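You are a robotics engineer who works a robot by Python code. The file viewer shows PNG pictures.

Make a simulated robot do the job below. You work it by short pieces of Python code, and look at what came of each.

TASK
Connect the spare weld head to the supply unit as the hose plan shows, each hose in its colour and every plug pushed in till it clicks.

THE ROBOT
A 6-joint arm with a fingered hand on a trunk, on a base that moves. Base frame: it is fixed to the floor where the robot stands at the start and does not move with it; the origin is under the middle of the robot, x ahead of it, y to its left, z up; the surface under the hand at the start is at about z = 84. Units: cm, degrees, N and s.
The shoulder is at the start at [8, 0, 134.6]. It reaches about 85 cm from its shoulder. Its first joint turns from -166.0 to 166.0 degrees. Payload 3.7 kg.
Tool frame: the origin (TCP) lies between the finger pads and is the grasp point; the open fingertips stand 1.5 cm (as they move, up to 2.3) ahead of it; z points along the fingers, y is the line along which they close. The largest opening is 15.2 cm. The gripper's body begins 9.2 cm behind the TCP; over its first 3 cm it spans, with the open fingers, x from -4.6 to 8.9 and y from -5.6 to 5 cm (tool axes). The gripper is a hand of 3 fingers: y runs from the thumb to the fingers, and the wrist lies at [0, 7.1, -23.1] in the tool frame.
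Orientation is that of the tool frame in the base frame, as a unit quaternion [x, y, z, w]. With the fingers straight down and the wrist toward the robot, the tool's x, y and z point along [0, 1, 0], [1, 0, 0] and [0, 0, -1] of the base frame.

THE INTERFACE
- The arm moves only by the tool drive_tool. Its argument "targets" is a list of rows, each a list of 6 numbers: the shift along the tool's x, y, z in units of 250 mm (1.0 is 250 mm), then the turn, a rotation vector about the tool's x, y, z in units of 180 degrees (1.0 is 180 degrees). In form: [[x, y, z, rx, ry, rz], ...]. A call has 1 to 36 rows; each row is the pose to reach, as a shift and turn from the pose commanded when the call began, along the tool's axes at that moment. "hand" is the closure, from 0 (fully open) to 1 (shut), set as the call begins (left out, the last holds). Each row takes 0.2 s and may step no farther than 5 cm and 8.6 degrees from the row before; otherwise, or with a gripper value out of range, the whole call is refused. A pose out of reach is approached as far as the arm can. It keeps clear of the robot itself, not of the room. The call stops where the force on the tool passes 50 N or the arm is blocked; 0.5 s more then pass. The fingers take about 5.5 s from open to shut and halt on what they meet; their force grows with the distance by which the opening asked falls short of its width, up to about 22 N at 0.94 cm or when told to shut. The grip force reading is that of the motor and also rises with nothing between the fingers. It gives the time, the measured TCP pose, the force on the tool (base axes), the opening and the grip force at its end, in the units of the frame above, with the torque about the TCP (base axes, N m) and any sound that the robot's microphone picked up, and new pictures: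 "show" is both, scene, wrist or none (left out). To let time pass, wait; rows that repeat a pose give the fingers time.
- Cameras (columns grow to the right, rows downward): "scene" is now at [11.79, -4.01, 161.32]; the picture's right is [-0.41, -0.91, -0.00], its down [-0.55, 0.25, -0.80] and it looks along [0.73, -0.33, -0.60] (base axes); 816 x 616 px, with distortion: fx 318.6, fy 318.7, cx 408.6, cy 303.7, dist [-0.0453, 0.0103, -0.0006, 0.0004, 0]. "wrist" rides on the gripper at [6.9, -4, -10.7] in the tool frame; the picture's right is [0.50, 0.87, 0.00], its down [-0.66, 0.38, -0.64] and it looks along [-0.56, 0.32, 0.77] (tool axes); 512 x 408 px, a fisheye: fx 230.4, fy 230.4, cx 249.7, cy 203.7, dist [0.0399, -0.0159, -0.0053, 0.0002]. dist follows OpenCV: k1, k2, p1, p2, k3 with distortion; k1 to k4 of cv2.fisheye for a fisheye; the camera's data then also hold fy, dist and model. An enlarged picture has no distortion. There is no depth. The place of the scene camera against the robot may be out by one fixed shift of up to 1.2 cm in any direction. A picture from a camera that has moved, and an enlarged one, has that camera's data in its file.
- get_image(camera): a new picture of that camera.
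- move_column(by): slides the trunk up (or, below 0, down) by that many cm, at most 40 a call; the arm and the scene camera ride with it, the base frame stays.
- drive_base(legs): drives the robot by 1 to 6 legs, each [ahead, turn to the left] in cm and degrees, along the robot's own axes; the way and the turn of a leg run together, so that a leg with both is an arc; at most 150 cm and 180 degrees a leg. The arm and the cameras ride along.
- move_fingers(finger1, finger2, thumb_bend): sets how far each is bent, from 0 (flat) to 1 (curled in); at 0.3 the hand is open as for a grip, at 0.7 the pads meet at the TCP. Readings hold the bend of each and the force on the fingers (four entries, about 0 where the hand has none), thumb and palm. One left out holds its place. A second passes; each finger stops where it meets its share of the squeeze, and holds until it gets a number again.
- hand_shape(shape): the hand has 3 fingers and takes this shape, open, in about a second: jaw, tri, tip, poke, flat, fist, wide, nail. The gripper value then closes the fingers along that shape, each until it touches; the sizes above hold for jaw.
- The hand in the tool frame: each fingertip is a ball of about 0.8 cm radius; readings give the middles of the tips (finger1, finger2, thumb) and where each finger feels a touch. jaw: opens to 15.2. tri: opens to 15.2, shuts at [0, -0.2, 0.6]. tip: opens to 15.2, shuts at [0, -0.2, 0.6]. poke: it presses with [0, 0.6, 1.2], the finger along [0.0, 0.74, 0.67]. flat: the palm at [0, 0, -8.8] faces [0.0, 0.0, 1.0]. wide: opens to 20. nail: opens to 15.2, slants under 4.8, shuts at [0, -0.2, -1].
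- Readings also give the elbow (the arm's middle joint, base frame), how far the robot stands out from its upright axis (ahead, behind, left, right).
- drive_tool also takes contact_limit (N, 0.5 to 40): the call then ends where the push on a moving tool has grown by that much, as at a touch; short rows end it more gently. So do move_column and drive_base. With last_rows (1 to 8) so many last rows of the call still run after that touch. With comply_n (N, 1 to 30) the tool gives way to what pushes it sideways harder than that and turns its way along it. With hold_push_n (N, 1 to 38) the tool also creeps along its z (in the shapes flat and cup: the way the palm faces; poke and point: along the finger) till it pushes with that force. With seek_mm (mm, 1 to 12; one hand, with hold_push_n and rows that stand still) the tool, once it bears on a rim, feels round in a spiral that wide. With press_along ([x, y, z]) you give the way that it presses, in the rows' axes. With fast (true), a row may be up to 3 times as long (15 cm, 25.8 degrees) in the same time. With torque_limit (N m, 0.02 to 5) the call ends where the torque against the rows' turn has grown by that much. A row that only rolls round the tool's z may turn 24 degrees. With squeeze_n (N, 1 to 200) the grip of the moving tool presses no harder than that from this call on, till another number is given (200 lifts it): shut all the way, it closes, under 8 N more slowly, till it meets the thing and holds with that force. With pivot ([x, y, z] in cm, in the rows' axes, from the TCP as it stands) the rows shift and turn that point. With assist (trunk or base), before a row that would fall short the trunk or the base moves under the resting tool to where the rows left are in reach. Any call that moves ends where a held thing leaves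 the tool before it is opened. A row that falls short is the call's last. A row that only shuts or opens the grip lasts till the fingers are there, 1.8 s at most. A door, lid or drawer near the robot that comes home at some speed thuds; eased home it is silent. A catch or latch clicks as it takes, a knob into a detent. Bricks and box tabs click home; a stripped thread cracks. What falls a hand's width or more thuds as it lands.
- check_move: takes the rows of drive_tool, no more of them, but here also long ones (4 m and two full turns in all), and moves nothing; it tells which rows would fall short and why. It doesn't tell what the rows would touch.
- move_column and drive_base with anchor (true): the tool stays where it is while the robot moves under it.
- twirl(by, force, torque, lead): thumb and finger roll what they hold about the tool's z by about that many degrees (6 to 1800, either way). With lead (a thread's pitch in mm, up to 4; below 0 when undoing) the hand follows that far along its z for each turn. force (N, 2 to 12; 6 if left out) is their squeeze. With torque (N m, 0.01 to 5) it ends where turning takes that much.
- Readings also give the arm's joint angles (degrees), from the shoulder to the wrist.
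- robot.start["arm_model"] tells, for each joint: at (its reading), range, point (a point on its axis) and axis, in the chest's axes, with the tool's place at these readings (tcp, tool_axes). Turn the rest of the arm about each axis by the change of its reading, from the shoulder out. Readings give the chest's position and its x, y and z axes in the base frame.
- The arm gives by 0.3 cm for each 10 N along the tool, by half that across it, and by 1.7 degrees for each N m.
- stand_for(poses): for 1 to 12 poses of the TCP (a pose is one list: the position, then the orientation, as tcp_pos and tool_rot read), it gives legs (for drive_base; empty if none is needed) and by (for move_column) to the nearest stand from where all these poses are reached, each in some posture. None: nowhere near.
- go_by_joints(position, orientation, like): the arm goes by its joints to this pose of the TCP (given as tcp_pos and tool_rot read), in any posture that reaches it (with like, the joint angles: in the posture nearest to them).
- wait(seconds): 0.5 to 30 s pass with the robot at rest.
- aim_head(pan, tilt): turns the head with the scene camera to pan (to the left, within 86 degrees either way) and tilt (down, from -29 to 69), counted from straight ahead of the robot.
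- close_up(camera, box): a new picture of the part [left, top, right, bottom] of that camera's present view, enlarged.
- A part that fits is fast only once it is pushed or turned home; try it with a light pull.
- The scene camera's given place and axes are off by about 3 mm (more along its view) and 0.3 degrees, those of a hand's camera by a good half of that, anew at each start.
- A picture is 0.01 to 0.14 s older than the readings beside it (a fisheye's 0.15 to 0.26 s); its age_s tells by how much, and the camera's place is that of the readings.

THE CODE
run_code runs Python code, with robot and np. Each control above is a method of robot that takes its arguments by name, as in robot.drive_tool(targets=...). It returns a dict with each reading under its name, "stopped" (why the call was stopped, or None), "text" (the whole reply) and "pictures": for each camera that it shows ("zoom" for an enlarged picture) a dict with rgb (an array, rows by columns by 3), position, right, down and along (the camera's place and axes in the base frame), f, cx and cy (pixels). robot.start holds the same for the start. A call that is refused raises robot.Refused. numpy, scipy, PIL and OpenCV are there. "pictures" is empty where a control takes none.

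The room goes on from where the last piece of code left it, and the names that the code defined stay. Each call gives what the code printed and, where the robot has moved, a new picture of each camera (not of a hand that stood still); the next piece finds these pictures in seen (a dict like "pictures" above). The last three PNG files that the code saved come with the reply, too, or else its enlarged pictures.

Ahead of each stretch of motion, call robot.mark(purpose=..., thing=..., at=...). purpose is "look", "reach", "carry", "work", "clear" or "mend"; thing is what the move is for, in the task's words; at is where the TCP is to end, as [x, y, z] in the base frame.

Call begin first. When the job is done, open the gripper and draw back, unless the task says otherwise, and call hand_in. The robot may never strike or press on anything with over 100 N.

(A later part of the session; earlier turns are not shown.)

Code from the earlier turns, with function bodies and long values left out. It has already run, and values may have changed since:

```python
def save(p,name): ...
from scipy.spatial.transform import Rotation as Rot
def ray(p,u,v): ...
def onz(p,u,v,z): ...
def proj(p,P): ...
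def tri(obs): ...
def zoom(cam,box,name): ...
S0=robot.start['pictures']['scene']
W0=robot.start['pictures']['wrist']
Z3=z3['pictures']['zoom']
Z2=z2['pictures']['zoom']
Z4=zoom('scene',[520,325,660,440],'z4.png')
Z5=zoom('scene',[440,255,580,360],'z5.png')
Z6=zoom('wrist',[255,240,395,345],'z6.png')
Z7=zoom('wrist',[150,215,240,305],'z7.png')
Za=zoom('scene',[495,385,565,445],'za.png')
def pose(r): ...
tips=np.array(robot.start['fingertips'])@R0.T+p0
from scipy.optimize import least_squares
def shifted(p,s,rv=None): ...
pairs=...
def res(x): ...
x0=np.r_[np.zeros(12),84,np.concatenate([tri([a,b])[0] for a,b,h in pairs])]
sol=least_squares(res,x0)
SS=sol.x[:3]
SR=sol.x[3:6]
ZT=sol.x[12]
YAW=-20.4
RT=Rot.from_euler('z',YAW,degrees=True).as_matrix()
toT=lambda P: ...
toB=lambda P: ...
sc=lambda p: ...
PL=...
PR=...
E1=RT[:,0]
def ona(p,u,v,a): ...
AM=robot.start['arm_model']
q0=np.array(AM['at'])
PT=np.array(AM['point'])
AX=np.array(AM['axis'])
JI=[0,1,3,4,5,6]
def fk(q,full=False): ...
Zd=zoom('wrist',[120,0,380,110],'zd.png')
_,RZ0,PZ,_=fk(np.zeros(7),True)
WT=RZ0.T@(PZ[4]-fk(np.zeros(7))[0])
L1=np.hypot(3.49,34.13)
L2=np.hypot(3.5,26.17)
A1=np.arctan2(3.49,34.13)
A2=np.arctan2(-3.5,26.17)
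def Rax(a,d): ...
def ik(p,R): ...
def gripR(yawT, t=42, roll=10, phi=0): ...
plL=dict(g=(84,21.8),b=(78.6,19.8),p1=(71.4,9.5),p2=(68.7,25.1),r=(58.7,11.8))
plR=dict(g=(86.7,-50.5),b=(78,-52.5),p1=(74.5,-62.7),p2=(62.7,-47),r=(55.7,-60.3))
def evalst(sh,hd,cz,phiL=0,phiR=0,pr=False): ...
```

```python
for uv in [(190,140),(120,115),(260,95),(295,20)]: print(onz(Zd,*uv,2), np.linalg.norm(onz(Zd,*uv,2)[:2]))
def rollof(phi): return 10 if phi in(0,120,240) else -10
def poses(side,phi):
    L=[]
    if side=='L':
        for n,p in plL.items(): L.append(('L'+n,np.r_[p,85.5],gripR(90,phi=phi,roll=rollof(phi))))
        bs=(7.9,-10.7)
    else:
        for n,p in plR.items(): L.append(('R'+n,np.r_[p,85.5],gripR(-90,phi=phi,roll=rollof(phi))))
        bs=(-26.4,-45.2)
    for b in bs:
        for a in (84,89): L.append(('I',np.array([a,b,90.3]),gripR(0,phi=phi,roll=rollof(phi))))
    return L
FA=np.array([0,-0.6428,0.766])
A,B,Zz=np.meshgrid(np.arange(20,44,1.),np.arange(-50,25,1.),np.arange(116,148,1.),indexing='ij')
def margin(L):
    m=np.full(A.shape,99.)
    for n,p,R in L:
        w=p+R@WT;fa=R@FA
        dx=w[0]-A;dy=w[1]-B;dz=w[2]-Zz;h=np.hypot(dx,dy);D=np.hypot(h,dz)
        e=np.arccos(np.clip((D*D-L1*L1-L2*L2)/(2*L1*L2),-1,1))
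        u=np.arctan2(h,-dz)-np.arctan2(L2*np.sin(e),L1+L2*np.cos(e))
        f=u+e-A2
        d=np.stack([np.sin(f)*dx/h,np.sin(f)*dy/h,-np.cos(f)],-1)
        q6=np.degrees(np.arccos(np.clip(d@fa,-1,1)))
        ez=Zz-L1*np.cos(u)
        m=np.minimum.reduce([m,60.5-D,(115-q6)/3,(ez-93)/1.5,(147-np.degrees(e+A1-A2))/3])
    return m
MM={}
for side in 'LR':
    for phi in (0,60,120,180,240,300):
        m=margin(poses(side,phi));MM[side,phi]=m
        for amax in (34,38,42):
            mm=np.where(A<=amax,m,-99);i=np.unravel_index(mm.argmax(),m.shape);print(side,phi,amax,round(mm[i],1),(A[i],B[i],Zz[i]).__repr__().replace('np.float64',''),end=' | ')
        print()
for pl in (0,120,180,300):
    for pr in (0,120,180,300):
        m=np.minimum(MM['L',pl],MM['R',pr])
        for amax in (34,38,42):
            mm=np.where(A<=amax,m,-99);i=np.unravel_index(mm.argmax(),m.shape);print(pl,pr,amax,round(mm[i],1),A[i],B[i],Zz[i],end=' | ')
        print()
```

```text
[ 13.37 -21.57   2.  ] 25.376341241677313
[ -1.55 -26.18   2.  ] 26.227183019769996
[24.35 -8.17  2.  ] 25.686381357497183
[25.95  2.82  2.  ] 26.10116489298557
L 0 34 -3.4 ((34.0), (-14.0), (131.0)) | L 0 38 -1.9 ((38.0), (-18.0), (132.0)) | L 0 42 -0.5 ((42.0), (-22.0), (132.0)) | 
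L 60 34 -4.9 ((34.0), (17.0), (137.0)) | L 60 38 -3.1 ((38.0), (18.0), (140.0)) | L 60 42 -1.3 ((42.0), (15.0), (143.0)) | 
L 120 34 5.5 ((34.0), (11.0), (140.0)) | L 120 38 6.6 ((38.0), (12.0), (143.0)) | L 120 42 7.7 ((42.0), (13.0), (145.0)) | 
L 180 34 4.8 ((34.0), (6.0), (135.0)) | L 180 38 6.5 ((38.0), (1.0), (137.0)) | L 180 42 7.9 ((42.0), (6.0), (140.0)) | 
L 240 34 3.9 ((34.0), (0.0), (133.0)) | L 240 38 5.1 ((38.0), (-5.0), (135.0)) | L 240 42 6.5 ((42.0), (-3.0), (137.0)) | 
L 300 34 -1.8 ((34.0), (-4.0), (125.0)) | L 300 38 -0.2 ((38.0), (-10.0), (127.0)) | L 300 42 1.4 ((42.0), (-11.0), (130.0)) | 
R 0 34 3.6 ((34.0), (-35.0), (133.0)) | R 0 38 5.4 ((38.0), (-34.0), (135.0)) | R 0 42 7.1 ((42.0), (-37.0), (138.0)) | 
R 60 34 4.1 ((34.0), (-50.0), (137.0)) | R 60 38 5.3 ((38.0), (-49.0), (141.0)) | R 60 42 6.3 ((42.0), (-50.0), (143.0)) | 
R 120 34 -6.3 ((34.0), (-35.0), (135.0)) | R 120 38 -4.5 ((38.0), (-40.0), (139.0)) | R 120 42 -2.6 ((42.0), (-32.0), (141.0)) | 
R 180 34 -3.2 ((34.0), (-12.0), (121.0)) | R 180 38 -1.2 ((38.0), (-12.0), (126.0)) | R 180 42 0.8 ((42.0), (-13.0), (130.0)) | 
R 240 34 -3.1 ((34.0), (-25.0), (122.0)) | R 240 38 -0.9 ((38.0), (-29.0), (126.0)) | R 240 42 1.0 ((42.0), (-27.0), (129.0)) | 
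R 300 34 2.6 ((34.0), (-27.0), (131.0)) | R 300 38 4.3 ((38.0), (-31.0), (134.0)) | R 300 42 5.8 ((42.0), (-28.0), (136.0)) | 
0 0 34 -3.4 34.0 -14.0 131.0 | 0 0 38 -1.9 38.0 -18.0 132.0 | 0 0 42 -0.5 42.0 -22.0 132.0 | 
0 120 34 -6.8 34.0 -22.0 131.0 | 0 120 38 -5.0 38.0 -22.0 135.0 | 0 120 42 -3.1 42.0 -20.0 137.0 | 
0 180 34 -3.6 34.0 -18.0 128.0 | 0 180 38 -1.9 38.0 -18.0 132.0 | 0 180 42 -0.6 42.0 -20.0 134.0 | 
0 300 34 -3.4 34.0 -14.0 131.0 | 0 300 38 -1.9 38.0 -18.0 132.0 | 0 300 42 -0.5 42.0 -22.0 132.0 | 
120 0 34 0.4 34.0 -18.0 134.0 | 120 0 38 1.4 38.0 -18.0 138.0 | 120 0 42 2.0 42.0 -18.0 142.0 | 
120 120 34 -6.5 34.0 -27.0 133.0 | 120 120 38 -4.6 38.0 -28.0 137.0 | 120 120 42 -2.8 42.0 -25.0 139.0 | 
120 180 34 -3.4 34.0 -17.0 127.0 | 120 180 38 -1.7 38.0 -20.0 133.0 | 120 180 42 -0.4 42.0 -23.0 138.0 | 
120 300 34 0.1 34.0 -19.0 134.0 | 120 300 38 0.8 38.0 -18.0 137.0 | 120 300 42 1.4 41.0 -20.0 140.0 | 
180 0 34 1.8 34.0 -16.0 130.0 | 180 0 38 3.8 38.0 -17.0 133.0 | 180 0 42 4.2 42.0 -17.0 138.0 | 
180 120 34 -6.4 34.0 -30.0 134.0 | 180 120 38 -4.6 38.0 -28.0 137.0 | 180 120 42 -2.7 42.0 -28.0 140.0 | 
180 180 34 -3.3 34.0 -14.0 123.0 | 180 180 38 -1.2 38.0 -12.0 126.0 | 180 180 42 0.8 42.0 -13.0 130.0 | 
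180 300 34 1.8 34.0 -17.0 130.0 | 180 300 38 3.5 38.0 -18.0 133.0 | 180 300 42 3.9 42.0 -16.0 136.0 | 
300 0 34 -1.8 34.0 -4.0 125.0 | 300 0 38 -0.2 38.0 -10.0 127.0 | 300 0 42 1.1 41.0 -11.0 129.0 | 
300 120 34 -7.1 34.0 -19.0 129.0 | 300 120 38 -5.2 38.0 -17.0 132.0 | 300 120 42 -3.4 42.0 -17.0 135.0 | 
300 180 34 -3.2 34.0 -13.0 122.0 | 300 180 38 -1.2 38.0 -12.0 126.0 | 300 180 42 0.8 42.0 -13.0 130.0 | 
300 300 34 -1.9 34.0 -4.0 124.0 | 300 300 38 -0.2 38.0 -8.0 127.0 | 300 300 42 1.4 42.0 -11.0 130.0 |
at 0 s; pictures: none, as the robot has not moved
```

```python
SH=(38,-17);CZ=134.6;HD=-10
Rb=Rax([0,0,1],HD);cc=np.r_[SH,CZ]-Rb@np.array([8,0,0])
def ikT(p,R,Rb=Rb,cc=cc): return ik(Rb.T@(np.array(p)-cc),Rb.T@R)
for phi in (300,0):
  for n,bs in (('g',-45.2),('b',-26.4),('p1',-40.5),('p2',-35.7),('r',-31)):
    print(phi,n)
    for s in (0,.25,.5,.75,1,2):
        p=np.r_[plR[n],85.5]*(1-s)+s*np.array([82,bs,91]) if s<=1 else np.array([89,bs,90.3])
        q,D=ikT(p,gripR(-90*(1-min(s,1)),phi=phi,roll=rollof(phi)));print('   ',q.round(0),round(D,1),(Rb@fk(q,True)[2][2]+cc).round(0))
Ze=zoom('wrist',[436,212,484,260],'ze.png')
Zf=zoom('wrist',[272,262,372,342],'zf.png')
print(Ze['f'],Zf['f'])
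```

```text
300 g
    [  7.  30.   0.  47. -90. -51. -90.] 58.2 [ 57. -23. 107.]
    [  15.   14.    0.   76.  -69.  -23. -120.] 52.0 [ 49. -22. 102.]
    [ 26.   9.   0.  87.  42. -18. 127.] 48.9 [ 45. -22. 101.]
    [ 38.  11.   0.  86.  72. -49.  97.] 49.1 [ 45. -25. 102.]
    [ 45.  20.   0.  76.  80. -77.  88.] 52.1 [ 47. -29. 104.]
    [ 38.  30.   0.  59.  82. -68.  81.] 56.1 [ 51. -32. 107.]
300 b
    [  14.   14.    0.   74.  -81.  -45. -105.] 52.7 [ 49. -22. 102.]
    [  14.    2.    0.   93.  -61.  -25. -129.] 47.0 [ 42. -19. 101.]
    [ 18.  -5.   0. 103.  12. -16. 158.] 43.4 [ 38. -17. 100.]
    [ 21.  -6.   0. 107.  58. -35. 112.] 41.9 [ 38. -17. 100.]
    [ 22.  -2.   0. 106.  71. -57. 102.] 42.3 [ 40. -18. 100.]
    [ 16.   8.   0.  92.  70. -50. 100.] 47.1 [ 45. -21. 101.]
300 p1
    [  30.   19.    0.   66.  -82.  -29. -105.] 54.5 [ 49. -26. 103.]
    [  33.    9.    0.   84.  -18.  -11. -172.] 49.8 [ 44. -23. 101.]
    [ 38.   5.   0.  91.  59. -28. 110.] 47.5 [ 42. -22. 101.]
    [ 41.   7.   0.  92.  73. -52.  98.] 47.4 [ 43. -23. 101.]
    [ 41.  14.   0.  86.  79. -73.  92.] 49.2 [ 45. -26. 102.]
    [ 33.  23.   0.  71.  80. -65.  87.] 53.4 [ 50. -28. 104.]
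300 p2
    [  18.  -14.    0.  105.  -77.  -42. -111.] 42.7 [ 34. -15. 101.]
    [  23.  -17.    0.  110.  -49.  -18. -141.] 40.7 [ 33. -13. 101.]
    [ 32. -14.   0. 111.  49. -23. 121.] 40.4 [ 34. -14. 101.]
    [ 36.  -5.   0. 106.  69. -48. 102.] 42.2 [ 38. -17. 100.]
    [ 36.   8.   0.  94.  77. -69.  96.] 46.5 [ 44. -23. 101.]
    [ 28.  17.   0.  80.  77. -61.  92.] 50.9 [ 48. -25. 103.]
300 r
    [  53.   -6.    0.   98.  -33.  -12. -158.] 45.2 [ 38. -17. 100.]
    [ 50. -12.   0. 107.  47. -18. 122.] 42.2 [ 36. -14. 100.]
    [ 46. -12.   0. 110.  64. -35. 105.] 40.9 [ 36. -14. 101.]
    [ 39.  -8.   0. 109.  70. -50. 101.] 41.4 [ 37. -16. 100.]
    [ 29.   2.   0. 101.  74. -63.  99.] 44.2 [ 42. -20. 101.]
    [ 23.  12.   0.  87.  74. -56.  96.] 48.8 [ 47. -23. 102.]
0 g
    [ 12.  35.   0.  52. -23. -44. 150.] 57.3 [ 59. -25. 109.]
    [ 17.  22.   0.  76.   6. -51. 110.] 51.9 [ 52. -24. 104.]
    [ 25.  17.   0.  87.  29. -66.  78.] 48.8 [ 49. -25. 103.]
    [ 33.  18.   0.  89.  43. -85.  56.] 48.3 [ 48. -27. 103.]
    [  38.   24.    0.   83.   50. -105.   37.] 50.0 [ 49. -30. 105.]
    [ 32.  33.   0.  66.  48. -95.  35.] 54.7 [ 54. -31. 108.]
0 b
    [ 19.  20.   0.  78. -14. -51. 136.] 51.6 [ 51. -24. 104.]
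    [ 17.  10.   0.  95.   5. -58. 110.] 46.1 [ 46. -21. 102.]
    [ 17.   4.   0. 106.  22. -67.  88.] 42.5 [ 43. -20. 101.]
    [ 17.   3.   0. 111.  35. -80.  71.] 40.6 [ 42. -19. 101.]
    [ 15.   5.   0. 111.  45. -94.  58.] 40.6 [ 44. -20. 101.]
    [ 11.  15.   0.  95.  43. -88.  58.] 46.2 [ 49. -21. 103.]
0 p1
    [ 33.  26.   0.  68.  -1. -46. 118.] 54.2 [ 51. -29. 105.]
    [ 34.  17.   0.  85.  19. -58.  91.] 49.6 [ 48. -26. 103.]
    [ 35.  14.   0.  93.  34. -73.  71.] 47.0 [ 46. -25. 102.]
    [ 36.  14.   0.  95.  44. -89.  55.] 46.2 [ 46. -25. 102.]
    [  34.   18.    0.   92.   50. -104.   42.] 47.1 [ 48. -27. 103.]
    [ 28.  27.   0.  76.  48. -94.  41.] 52.0 [ 53. -28. 106.]
0 p2
    [ 25.  -7.   0. 112.  -8. -58. 127.] 40.0 [ 37. -17. 100.]
    [ 26.  -8.   0. 116.  12. -61. 101.] 38.5 [ 37. -16. 100.]
    [ 28.  -5.   0. 116.  29. -73.  79.] 38.6 [ 38. -17. 100.]
    [ 30.   2.   0. 111.  41. -88.  62.] 40.5 [ 42. -20. 101.]
    [  28.   13.    0.  100.   49. -101.   48.] 44.5 [ 47. -24. 102.]
    [ 23.  22.   0.  84.  47. -93.  47.] 49.7 [ 52. -26. 104.]
0 r
    [ 54.   2.   0. 102.  17. -59.  94.] 43.9 [ 40. -21. 101.]
    [ 48.  -3.   0. 111.  28. -69.  80.] 40.4 [ 39. -18. 100.]
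    [ 40.  -4.   0. 115.  36. -79.  69.] 38.9 [ 39. -18. 100.]
    [ 31.  -0.   0. 114.  42. -89.  61.] 39.4 [ 41. -19. 100.]
    [ 22.   9.   0. 106.  47. -98.  53.] 42.3 [ 45. -22. 101.]
    [ 17.  18.   0.  91.  45. -91.  52.] 47.7 [ 50. -23. 103.]
869.8 903.8
at 0 s; pictures: ze.png, zf.png
```

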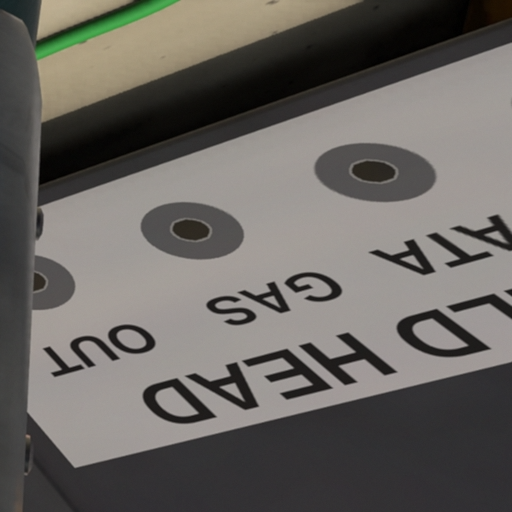

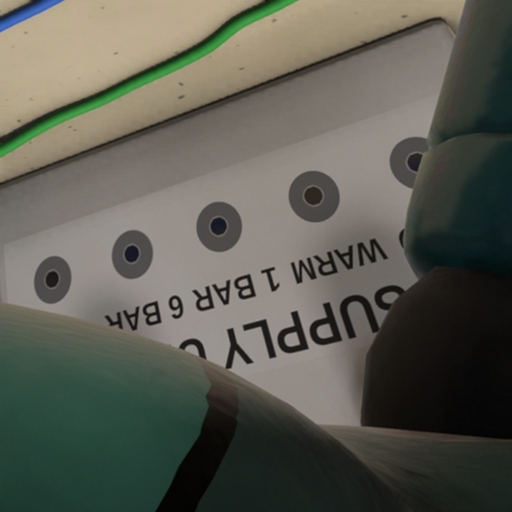

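```python
for uv in [(566,531),(590,577),(608,612)]: print('wall',toT(onz(sc(S0),*uv,0)))
for uv in [(150,395),(10,260)]: print('wall w',toT(onz(Zd,*uv,0)))
def basepath(legs,st=(0.1,-0.1,20.4),n=6):
    x,y,h=st;out=[(x,y,h)]
    for s,th in legs:
        for i in range(n):
            ds=s/n;dh=th/n;ch=ds*np.sinc(np.radians(dh)/2/np.pi)
            x+=ch*np.cos(np.radians(h+dh/2));y+=ch*np.sin(np.radians(h+dh/2));h+=dh;out.append((x,y,h))
    return np.array(out)
for legs in ([[8,-58],[26,18]],[[5,-52],[28,8]],[[6,-50],[27,0]]):
    P=basepath(legs);x,y,h=P[-1];print(legs,P[-1],'shoulder',x+8*np.cos(np.radians(h)),y+8*np.sin(np.radians(h)))
legs=[[6,-56],[28,16]]
P=basepath(legs);x,y,h=P[-1];print(P[-1],'shoulder',x+8*np.cos(np.radians(h)),y+8*np.sin(np.radians(h)))
Rb=Rax([0,0,1],h);cc=np.array([x,y,CZ])
qpre,D=ikT([77,-44,101],gripR(-68,roll=0),Rb,cc);print(qpre,D)
pp,Rp,pts,_=fk(qpre,True)
for x,y,h in P:
    M=Rax([0,0,1],h);c=np.array([x,y,CZ]);print(round(h),M@pp+c,'cam',M@(pp+Rp@[6.9,-4,-10.7])+c,'elbow',M@pts[2]+c)
for s in np.linspace(0,1,13):
    q=q0+(qpre-q0)*s;p,R,pts,_=fk(q,True);print(q.round(0),toT(p+[0,0,CZ]),toT(pts[2]+[0,0,CZ]),toT(R[:,2]))
```

```text
wall [ 54.28 -70.64   0.  ]
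wall [ 37.96 -73.1    0.  ]
wall [ 27.41 -74.57   0.  ]
wall w [ 49.46 -70.27   0.  ]
wall w [  1.25 -70.77  -0.  ]
[[8, -58], [26, 18]] [ 30.41 -13.64 -19.6 ] shoulder 37.94687194775747 -16.3243369981322
[[5, -52], [28, 8]] [ 29.7  -13.53 -23.6 ] shoulder 37.031555097592 -16.735886980489692
[[6, -50], [27, 0]] [ 29.37 -13.9  -29.6 ] shoulder 36.32502150642644 -17.854034823588467
[ 30.55 -13.79 -19.6 ] shoulder 38.08299418913948 -16.47612025484433
[ 11.26  11.43   0.   124.29  11.83 -81.44 115.49] 35.06939317769582
20 [ 55.12   6.61 101.02] cam [ 55.2   11.1  113.58] elbow [ 17.66   4.31 101.85]
11 [ 56.44  -2.13 101.02] cam [ 57.25   2.29 113.58] elbow [ 19.1    1.68 101.85]
2 [ 56.33 -10.97 101.02] cam [ 57.84  -6.74 113.58] elbow [ 20.1   -1.16 101.85]
-8 [ 54.78 -19.67 101.02] cam [ 56.96 -15.75 113.58] elbow [ 20.62  -4.11 101.85]
-17 [ 51.85 -28.01 101.02] cam [ 54.63 -24.49 113.58] elbow [ 20.66  -7.12 101.85]
-26 [ 47.6  -35.76 101.02] cam [ 50.92 -32.74 113.58] elbow [ 20.21 -10.09 101.85]
-36 [ 42.15 -42.72 101.02] cam [ 45.91 -40.28 113.58] elbow [ 19.29 -12.95 101.85]
-33 [ 47.91 -43.61 101.02] cam [ 51.56 -41.   113.58] elbow [ 23.69 -14.94 101.85]
-30 [ 53.71 -44.24 101.02] cam [ 57.23 -41.46 113.58] elbow [ 28.18 -16.72 101.85]
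-28 [ 59.53 -44.59 101.02] cam [ 62.92 -41.65 113.58] elbow [ 32.75 -18.29 101.85]
-25 [ 65.37 -44.67 101.02] cam [ 68.62 -41.57 113.58] elbow [ 37.39 -19.64 101.85]
-22 [ 71.2  -44.48 101.02] cam [ 74.3  -41.23 113.58] elbow [ 42.09 -20.78 101.85]
-20 [ 77.01 -44.02 101.02] cam [ 79.96 -40.63 113.58] elbow [ 46.83 -21.7  101.85]
[  45.   70.    0.   18.  -30. -115.  -52.] [ 54.61 -24.72  98.77] [ 37.63 -11.26 126.21] [ 0. -0. -1.]
[  43.   65.    0.   27.  -27. -112.  -38.] [ 59.14 -24.06  97.35] [ 37.52  -9.43 123.41] [ 0.18 -0.13 -0.98]
[  40.   60.    0.   36.  -23. -110.  -24.] [ 62.98 -22.92  96.78] [ 37.08  -7.57 120.69] [ 0.33 -0.25 -0.91]
[  37.   55.    0.   45.  -20. -107.  -10.] [ 65.93 -21.33  96.88] [ 36.32  -5.72 118.08] [ 0.46 -0.35 -0.82]
[  34.   50.    0.   53.  -16. -104.    4.] [ 67.89 -19.35  97.4 ] [ 35.23  -3.92 115.58] [ 0.54 -0.43 -0.72]
[  31.   46.    0.   62.  -13. -101.   18.] [ 68.82 -17.03  98.12] [ 33.84  -2.22 113.22] [ 0.59 -0.51 -0.63]
[ 28.  41.   0.  71.  -9. -98.  32.] [ 68.78 -14.44  98.85] [ 32.16  -0.64 111.02] [ 0.62 -0.56 -0.56]
[ 25.  36.   0.  80.  -6. -95.  46.] [ 67.89 -11.59  99.43] [ 30.21   0.77 108.99] [ 0.61 -0.6  -0.52]
[ 23.  31.   0.  89.  -2. -93.  60.] [66.29 -8.5  99.82] [ 28.02   1.99 107.14] [ 0.6  -0.61 -0.51]
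[ 20.  26.   0.  98.   1. -90.  74.] [ 64.12  -5.13 100.04] [ 25.63   2.99 105.49] [ 0.59 -0.59 -0.55]
[ 17.  21.   0. 107.   5. -87.  88.] [ 61.5   -1.47 100.19] [ 23.06   3.73 104.05] [ 0.59 -0.54 -0.6 ]
[ 14.  16.   0. 115.   8. -84. 102.] [ 58.47   2.49 100.45] [ 20.36   4.21 102.84] [ 0.59 -0.45 -0.67]
[ 11.  11.   0. 124.  12. -81. 115.] [ 55.02   6.71 101.02] [ 17.56   4.41 101.85] [ 0.59 -0.31 -0.74]
at 0 s; pictures: none, as the robot has not moved
```

```python
from scipy.spatial.transform import Slerp, RotationSpline
from scipy.interpolate import PchipInterpolator
ST={'r':robot.start,'cmd':None}
def poseT(r=None):
    r=r or ST['r'];p,R=pose(r);return toT(p),RT.T@R
def brief(r):
    p,R=poseT(r)
    print('t',r['time'],'stop',r['stopped'],'tcpT',p,'F_T',toT(r['wrist_force']),'tq',toT(r['ft_torque']),'q',r['joint angles'])
    print('  bend',r['bend'],'ff',r['finger forces'],'tips',r['fingertips'],'gap',r['finger_gap'],'gf',r['gripper_force'])
    known=set(robot.start.keys())
    ex={k:v for k,v in r.items() if k not in known}
    if ex: print('  extra',ex)
def upd(r,cmd='keep'):
    ST['r']=r
    if not isinstance(cmd,str): ST['cmd']=cmd
    brief(r);return r
def cur(): return ST['cmd'] if ST['cmd'] is not None else poseT()
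def torows(L,ref=None):
    p0,R0=ref or cur()
    return [list(map(float,np.r_[R0.T@(p-p0)/25,Rot.from_matrix(R0.T@R).as_rotvec()/np.pi])) for p,R in L]
def retime(dense,vs=4.0,va=7.5,minrows=2,ease=True):
    P=np.array([p for p,R in dense]);Rs=Rot.from_matrix([R for p,R in dense])
    d=np.maximum(np.linalg.norm(np.diff(P,axis=0),axis=1)/vs,np.degrees((Rs[:-1].inv()*Rs[1:]).magnitude())/va)+1e-9
    s=np.r_[0,np.cumsum(d)]
    n=max(minrows,int(np.ceil(s[-1])))
    while True:
        w=np.minimum(1,np.minimum((np.arange(n)+1)/2.5,(n-np.arange(n))/3.)) if ease else np.ones(n)
        if w.max()*s[-1]/w.sum()<=1.0: break
        n+=1
    ss=np.clip(np.cumsum(w)/w.sum()*s[-1],0,s[-1]);sl=Slerp(s,Rs)
    return [(np.array([np.interp(x,s,P[:,k]) for k in range(3)]),sl(x).as_matrix()) for x in ss]
def spline(W,ref=None,N=120):
    W=[ref or cur()]+[(np.array(p,float),R) for p,R in W]
    P=np.array([p for p,R in W]);Rs=Rot.from_matrix([R for p,R in W])
    d=np.linalg.norm(np.diff(P,axis=0),axis=1)/4+np.degrees((Rs[:-1].inv()*Rs[1:]).magnitude())/15+1e-6
    s=np.r_[0,np.cumsum(d)];x=np.linspace(0,s[-1],N)
    Q=Rs.as_quat()
    for i in range(1,len(Q)):
        if Q[i]@Q[i-1]<0: Q[i]*=-1
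    Pi=PchipInterpolator(s,P)(x);Qi=PchipInterpolator(s,Q)(x)
    return list(zip(Pi,Rot.from_quat(Qi).as_matrix()))
def chestT():
    r=ST['r'];return RT.T@np.array(r['chest axes']).T,toT(r['chest position'])
def jcheck(L,every=3):
    Rb,cc=chestT()
    for i,(p,R) in enumerate(L):
        if i%every==0 or i==len(L)-1:
            q,D=ikT(p,R,Rb,cc);print(i,p,q.round(0),round(D,1))
def run(L,ref=None,**kw):
    r=robot.drive_tool(targets=torows(L,ref),**kw)
    plain=r['stopped'] is None and not any(k in kw for k in('hold_push_n','comply_n'))
    return upd(r,L[-1] if plain else None)
def go(W,vs=4.0,va=7.5,minrows=2,hold=0,**kw):
    L=retime(spline(W),vs,va,minrows);L=L+[L[-1]]*hold
    return run(L,**kw)
def mark(purpose,thing,pT): robot.mark(purpose=purpose,thing=thing,at=[round(float(v),1) for v in toB(pT)])
qpre,D=ikT([79,-48,100],gripR(-68,roll=0),Rb,cc);print(qpre,D)
Rc,c0=chestT()
dense=[]
for s in np.linspace(0,1,100):
    p,R=fk(q0+(qpre-q0)*s);dense.append((Rc@p+c0,Rc@R))
L=retime(dense,4,7.8);print(len(L),dense[0][0],poseT()[0])
print(robot.check_move(targets=torows(L))['text'])
```

```text
[ 15.22  15.87   0.   114.82  15.3  -77.22 111.43] 38.95072545399929
24 [ 54.67 -24.81  98.74] [ 54.68 -24.78  98.7 ]
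every row is in reach
fingertips at the last pose, as now bent (base frame): [[57.8, -23.2, 104.5], [50.6, -15.1, 94.7], [63.7, -10.8, 99.6]]
at 0 s; pictures: scene, wrist
```

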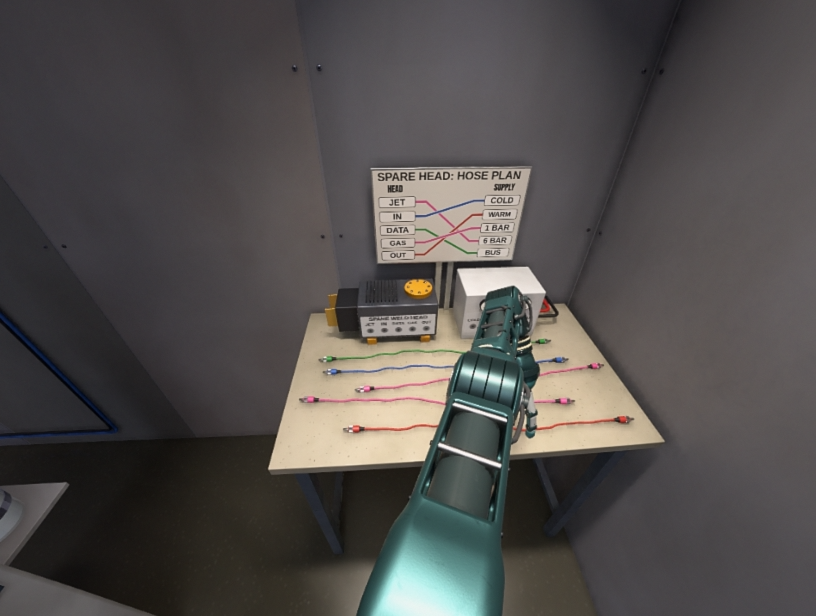

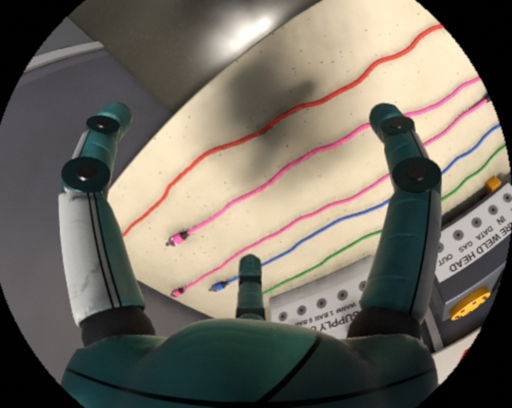

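```python
mark('reach','green hose, supply-side plug',[86.7,-50.2,86])
r=run(L,hand=0.58)
r=upd(robot.move_fingers(finger1=0.68,finger2=0.68))
print(r['text'])
```

```text
t 5.3 stop None tcpT [59.08  5.01 99.98] F_T [-0.27  0.43 -0.1 ] tq [ 0.02  0.02 -0.01] q [15.2, 16.0, 0.0, 114.9, 15.3, -77.6, 111.5]
  bend [0.53, 0.53, 0.53] ff [0.0, 0.0, 0.1, 0.0, 0.0, 0.0] tips [[3.53, 1.96, 0.59], [-3.44, 2.0, 0.59], [0.04, -4.03, 0.64]] gap 6.46 gf 0.0
  extra {"joints allow a turn about the tool's z of": [50.0, -50.0]}
t 6.6 stop None tcpT [ 59.13   4.77 100.02] F_T [-0.01  0.32  0.  ] tq [-0.02  0.02  0.  ] q [15.4, 16.0, 0.0, 114.9, 15.5, -77.6, 111.5]
  bend [0.67, 0.67, 0.53] ff [0.1, 0.1, 0.1, 0.1, 0.0, 0.1] tips [[1.21, 0.72, 0.67], [-1.16, 0.7, 0.72], [0.04, -4.03, 0.64]] gap 3.32 gf 0.0
  extra {'mean force': [-0.11, -0.01, -0.06]}
time: 6.6
tcp_pos: [57.08, -16.14, 100.02]
tool_rot: [0.852, -0.383, 0.324, 0.147]
wrist_force: [0.1, 0.3, 0.0]
mean force: [-0.11, -0.01, -0.06]
ft_torque: [-0.01, 0.02, 0.0]
finger_gap: 3.32
gripper_force: 0.0
shape: fingers
bend: [0.67, 0.67, 0.53]
finger forces: [0.1, 0.1, 0.1, 0.1, 0.0, 0.1]
fingertips: [[1.21, 0.72, 0.67], [-1.16, 0.7, 0.72], [0.04, -4.03, 0.64]]
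joint angles: [15.4, 16.0, 0.0, 114.9, 15.5, -77.6, 111.5]
elbow: [20.29, -3.44, 102.55]
trunk travel left (down, up): [-70.6, 13.4]
robot x, y, heading: [0.06, -0.33, 0.2]
stands out: [61.6, 26.8, 30.4, 30.4]
chest position: [0.02, -0.1, 134.58]
chest axes: [[1.0, 0.0, 0.0], [0.0, 1.0, 0.0], [0.0, 0.0, 1.0]]
head pan, tilt: [-24.4, 37.1]
at 7 s; pictures: scene, wrist
```

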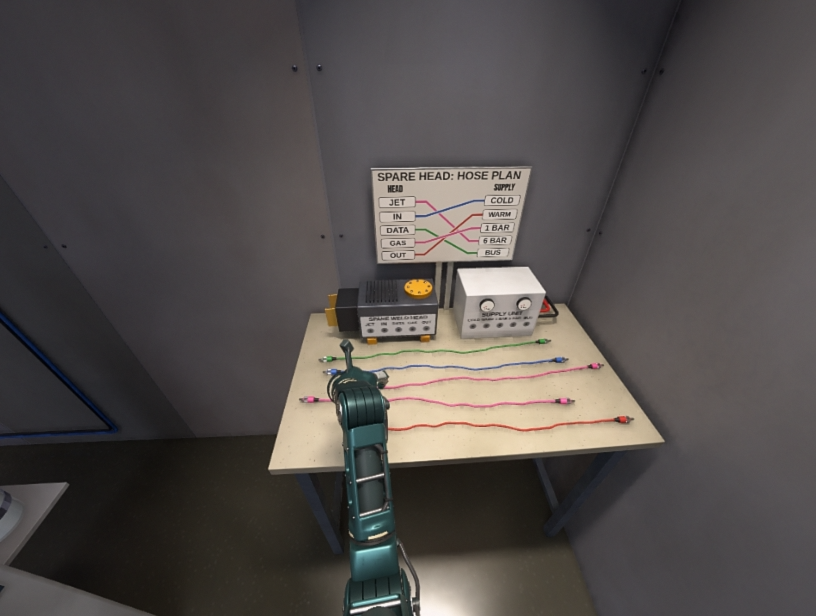

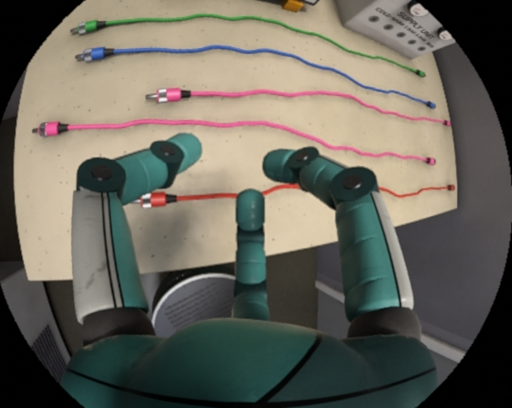

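```python
S1=seen['scene'];W1=seen['wrist'];r1=ST['r']
Zg=zoom('scene',[310,330,410,420],'zg.png')
Zh=zoom('scene',[445,262,581,364],'zh.png')
Zi=zoom('wrist',[215,120,385,260],'zi.png')
p1_,R1_=pose(r1)
print(proj(Zg,np.array(r1['fingertips'])@R1_.T+p1_),proj(Zg,p1_+R1_@[6.9,-4,-10.7]))
print(proj(Zi,np.array(r1['fingertips'])@R1_.T+p1_),Zi['f'])
```

```text
[[552.06 402.62]
 [530.56 469.34]
 [422.96 390.52]] [[345.41 180.65]]
[[160.87 220.55]
 [105.66 290.8 ]
 [-61.99 165.35]] 604.6
at 7 s; pictures: zg.png, zh.png, zi.png
```

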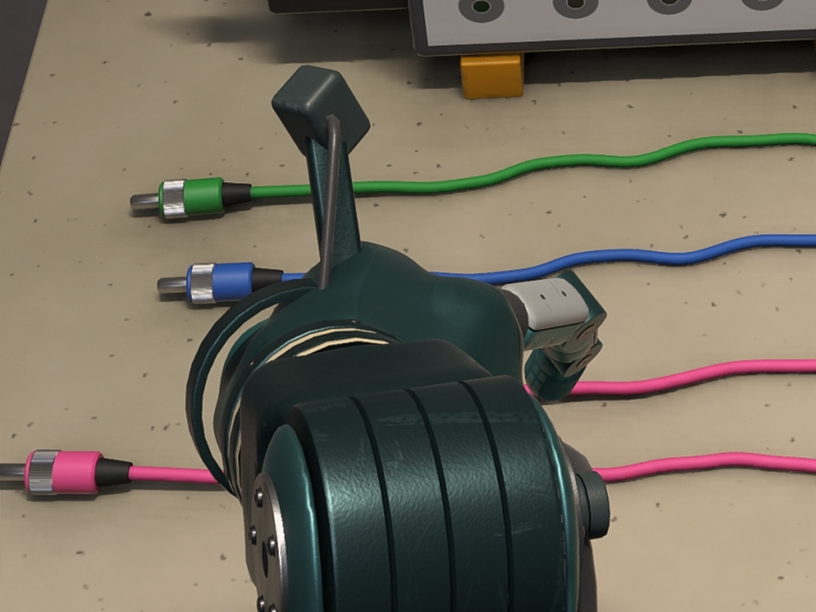

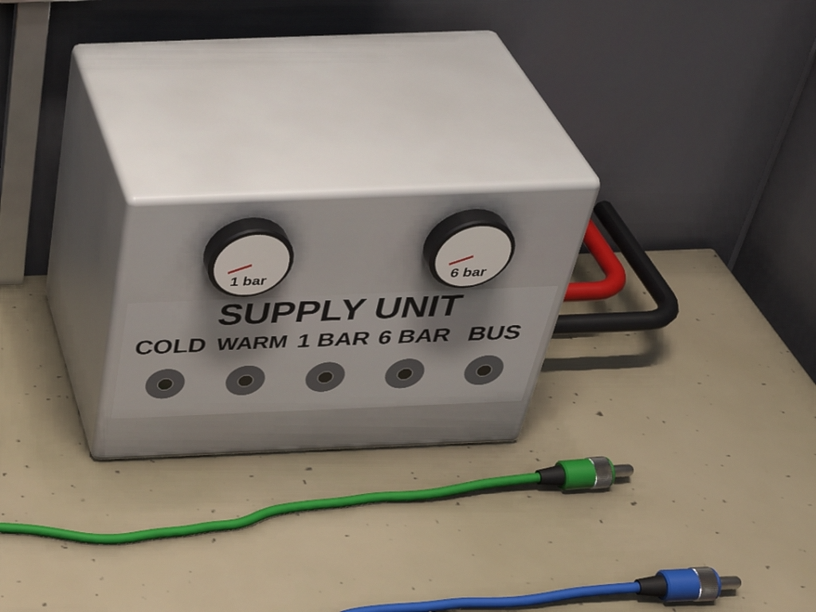

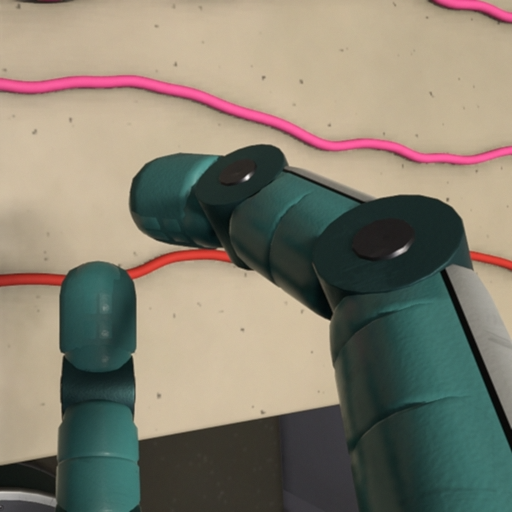

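```python
def toolcam(p,r):
    P,R=pose(r);q=dict(p);q['position']=R.T@(np.array(p['position'])-P)
    for k in('right','down','along'): q[k]=R.T@np.array(p[k])
    return q
def fingerpt(pt,u,v,az,off):
    er=np.array([np.cos(np.radians(az)),np.sin(np.radians(az)),0]);n=np.cross([0,0,1],er)
    o,d=ray(pt,u,v);n=n*np.sign(n@o);X=o+d*(off-n@o)/(n@d);return X@er,X[2]
W1t=toolcam(W1,r1);W0t=toolcam(W0,robot.start);Zit=toolcam(Zi,r1)
np.set_printoptions(precision=3)
print(W1t['position'],W0t['position'],W1t['along'],W0t['along'],W0t['right'],W0t['down'])
np.set_printoptions(precision=2)
print('f1 closed',np.array([fingerpt(Zit,383,239,30,1.1),fingerpt(Zit,237,171,30,1.0),fingerpt(Zit,172,200,30,0),fingerpt(W1t,383,330,30,0)]))
print('f1 open',np.array([fingerpt(W0t,416,173,30,1.1),fingerpt(W0t,398,125,30,1.0),fingerpt(W0t,385,117,30,0),fingerpt(W0t,383,330,30,0)]))
print('th half',np.array([fingerpt(W1t,100,175,270,1.1),fingerpt(W1t,167,153,270,1.0),fingerpt(W1t,186,150,270,0),fingerpt(W1t,115,330,270,0)]))
print('th open',np.array([fingerpt(W0t,86,174,270,1.1),fingerpt(W0t,102,126,270,1.0),fingerpt(W0t,115,117,270,0)]))
for uv in [(165,383.5),(245,380),(324.5,377),(404,373),(483.5,370),(250,264),(473,255)]: print(ona(sc(Zh),*uv,91))
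print([toT(onz(sc(Zh),u,v,ZT)) for u,v in [(96,459),(516,441)]])
print([toT(onz(sc(Zh),u,v,ZT+1)) for u,v in [(633,470),(538,477)]])
```

```text
[  6.775  -4.132 -10.718] [  6.93  -3.95 -10.73] [-0.558  0.319  0.766] [-0.556  0.322  0.766] [ 0.501  0.866 -0.001] [-0.664  0.383 -0.643]
f1 closed [[ 4.83 -4.  ]
 [ 3.37 -0.56]
 [ 1.75  1.24]
 [ 4.   -9.06]]
f1 open [[ 7.25 -5.05]
 [ 8.45 -1.71]
 [ 9.1   1.15]
 [ 4.25 -9.1 ]]
th half [[ 6.75 -4.9 ]
 [ 5.09 -1.8 ]
 [ 4.42  0.84]
 [ 4.39 -9.13]]
th open [[ 7.07 -4.98]
 [ 8.32 -1.68]
 [ 9.    1.28]]
[ 91.   -26.43  89.85]
[ 91.   -31.07  89.81]
[ 91.   -35.71  89.73]
[ 91.   -40.36  89.73]
[ 91.   -45.04  89.66]
[ 91.   -30.1   98.25]
[ 91.   -42.53  98.15]
[array([ 91.01, -23.01,  84.16]), array([ 90.68, -48.14,  84.16])]
[array([ 86.79, -53.29,  85.16]), array([ 86.64, -47.63,  85.16])]
at 7 s; pictures: none, as the robot has not moved
```

```python
Zj=zoom('wrist',[360,0,440,64],'zj.png')
Zk=zoom('wrist',[60,10,130,80],'zk.png')
Zl=zoom('wrist',[135,65,200,130],'zl.png')
Zm=zoom('wrist',[25,100,85,160],'zm.png')
r=upd(robot.drive_base(legs=[[6,-56],[28,16]]),None)
print(r['text'],chestT())
```

```text
t 11.5 stop None tcpT [ 78.05 -49.08  99.96] F_T [-0.37 -0.14 -0.9 ] tq [-0.04 -0.   -0.05] q [15.4, 15.9, 0.0, 115.0, 15.5, -77.6, 111.5]
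  bend [0.68, 0.68, 0.53] ff [0.0, 0.0, 0.0, 0.1, 0.0, 0.1] tips [[1.11, 0.69, 0.73], [-1.06, 0.69, 0.69], [0.04, -4.03, 0.64]] gap 3.26 gf 0.0
time: 11.5
tcp_pos: [56.05, -73.21, 99.96]
tool_rot: [0.666, -0.656, 0.253, 0.251]
wrist_force: [-0.4, 0.0, -0.9]
ft_torque: [-0.04, 0.01, -0.05]
finger_gap: 3.26
gripper_force: 0.0
shape: fingers
bend: [0.68, 0.68, 0.53]
finger forces: [0.0, 0.0, 0.0, 0.1, 0.0, 0.1]
fingertips: [[1.11, 0.69, 0.73], [-1.06, 0.69, 0.69], [0.04, -4.03, 0.64]]
joint angles: [15.4, 15.9, 0.0, 115.0, 15.5, -77.6, 111.5]
elbow: [36.52, -39.45, 102.5]
trunk travel left (down, up): [-70.6, 13.4]
robot x, y, heading: [23.09, -23.6, -40.7]
stands out: [61.7, 26.8, 30.4, 30.4]
chest position: [23.5, -23.78, 134.5]
chest axes: [[0.757, -0.6534, -0.0013], [0.6534, 0.757, -0.0001], [0.0011, -0.0008, 1.0]]
head pan, tilt: [-24.4, 37.1] (array([[ 0.94,  0.35,  0.  ],
       [-0.35,  0.94, -0.  ],
       [-0.  , -0.  ,  1.  ]]), array([ 30.32, -14.1 , 134.5 ]))
at 12 s; pictures: scene, wrist, zk.png, zl.png, zm.png
```

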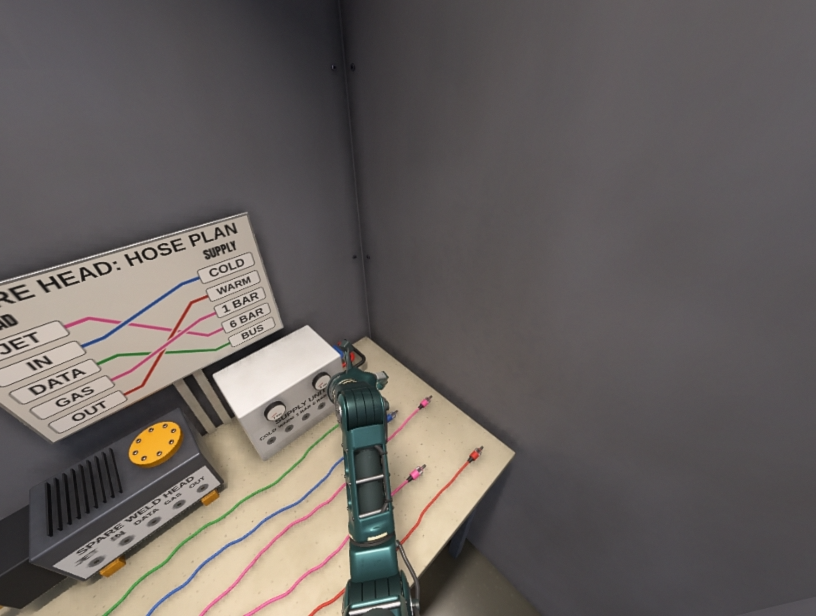

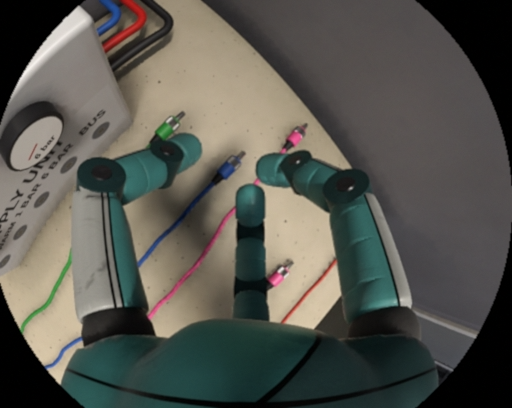

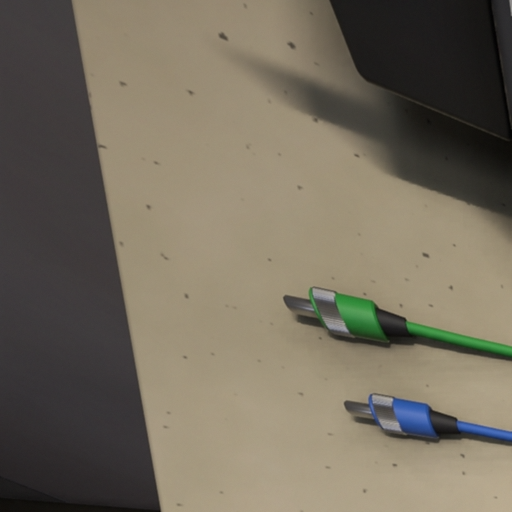

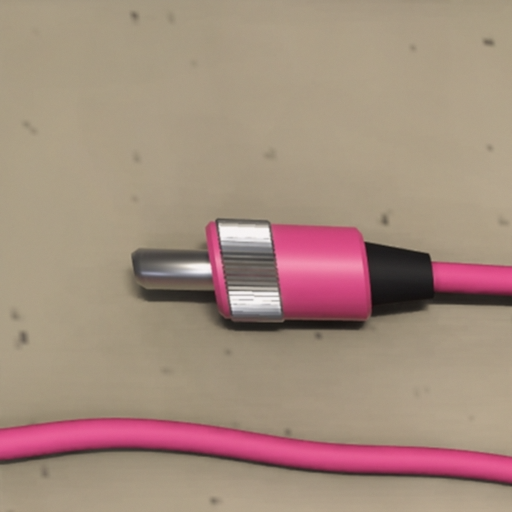

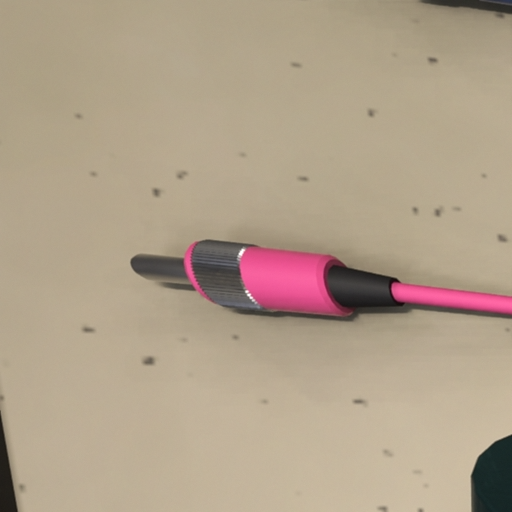

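```python
S2=seen['scene'];W2=seen['wrist'];r2=ST['r']
r=upd(robot.aim_head(pan=18,tilt=59)); r3=r; S3=r['pictures']['scene']
def zat(cam,PT,w,name,ref=None):
    p=ref or robot.get_image(camera=cam)['pictures'][cam]
    u,v=proj(p,toB(PT))[0]
    H,Wd=p['rgb'].shape[:2]
    h=w*(0.75 if cam=='scene' else 1)
    l=int(np.clip(u-w/2,0,Wd-w));t=int(np.clip(v-h/2,0,H-h))
    return zoom(cam,[l,t,l+w,t+h],name)
Zn=zat('scene',[91,-1.4,90],136,'zn.png',S3)
Zo=zat('scene',[91,-35.7,90],136,'zo.png',S3)
Zp=zoom('wrist',[85,85,200,165],'zp.png')
```

```text
t 13.0 stop None tcpT [ 78.01 -48.95 100.05] F_T [-0.22 -0.83  0.8 ] tq [ 0.01  0.   -0.03] q [15.4, 15.9, 0.0, 115.0, 15.5, -77.7, 111.5]
  bend [0.68, 0.68, 0.53] ff [0.1, 0.0, 0.0, 0.1, 0.0, 0.0] tips [[1.11, 0.69, 0.73], [-1.06, 0.69, 0.69], [0.04, -4.03, 0.64]] gap 3.26 gf 0.1
at 13 s; pictures: scene, wrist, zn.png, zo.png, zp.png
```

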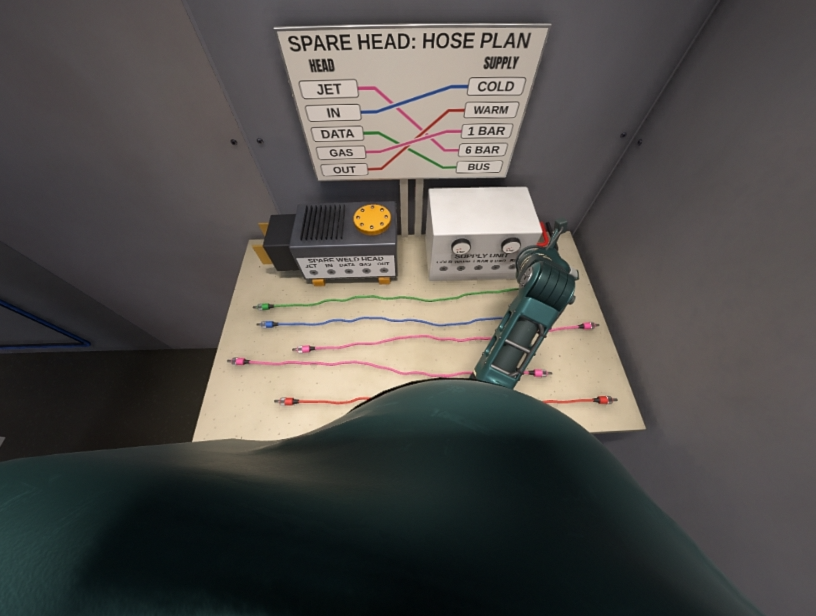

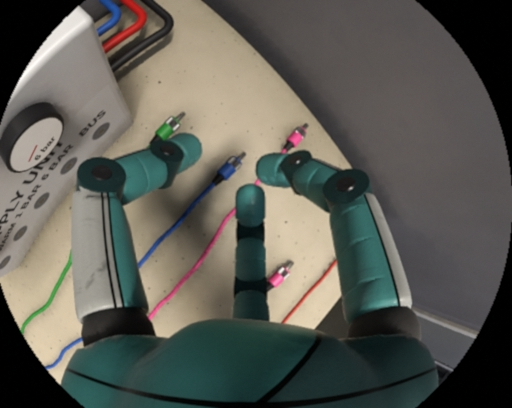

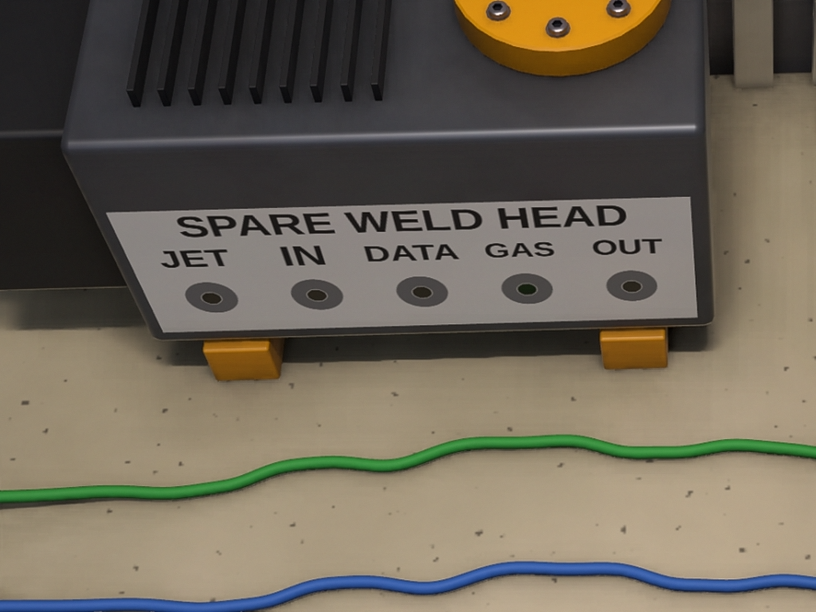

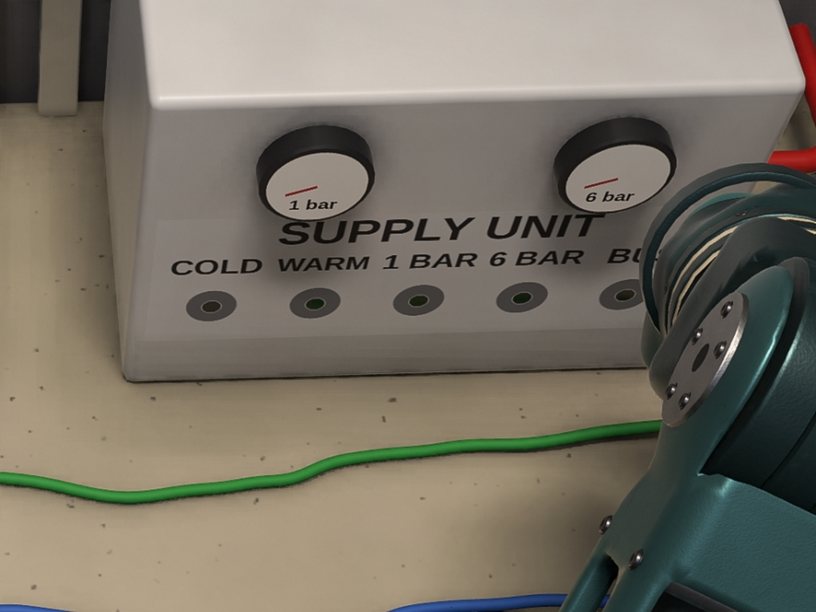

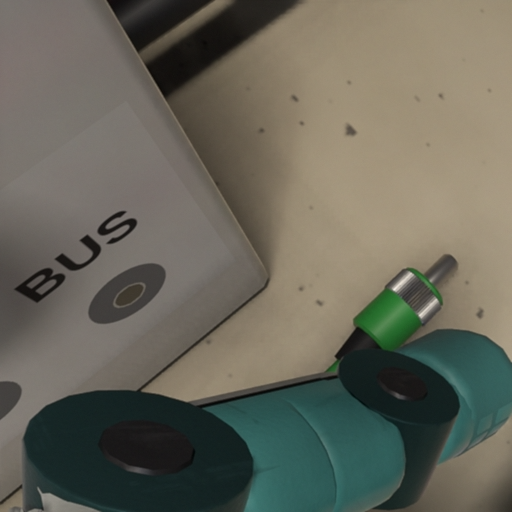

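```python
W3=seen['wrist']
Zq=zoom('wrist',[205,110,315,200],'zq.png')
Zr=zoom('scene',[215,285,351,415],'zr.png')
Zs=zoom('scene',[510,310,646,420],'zs.png')
```

```text
at 13 s; pictures: zq.png, zr.png, zs.png
```

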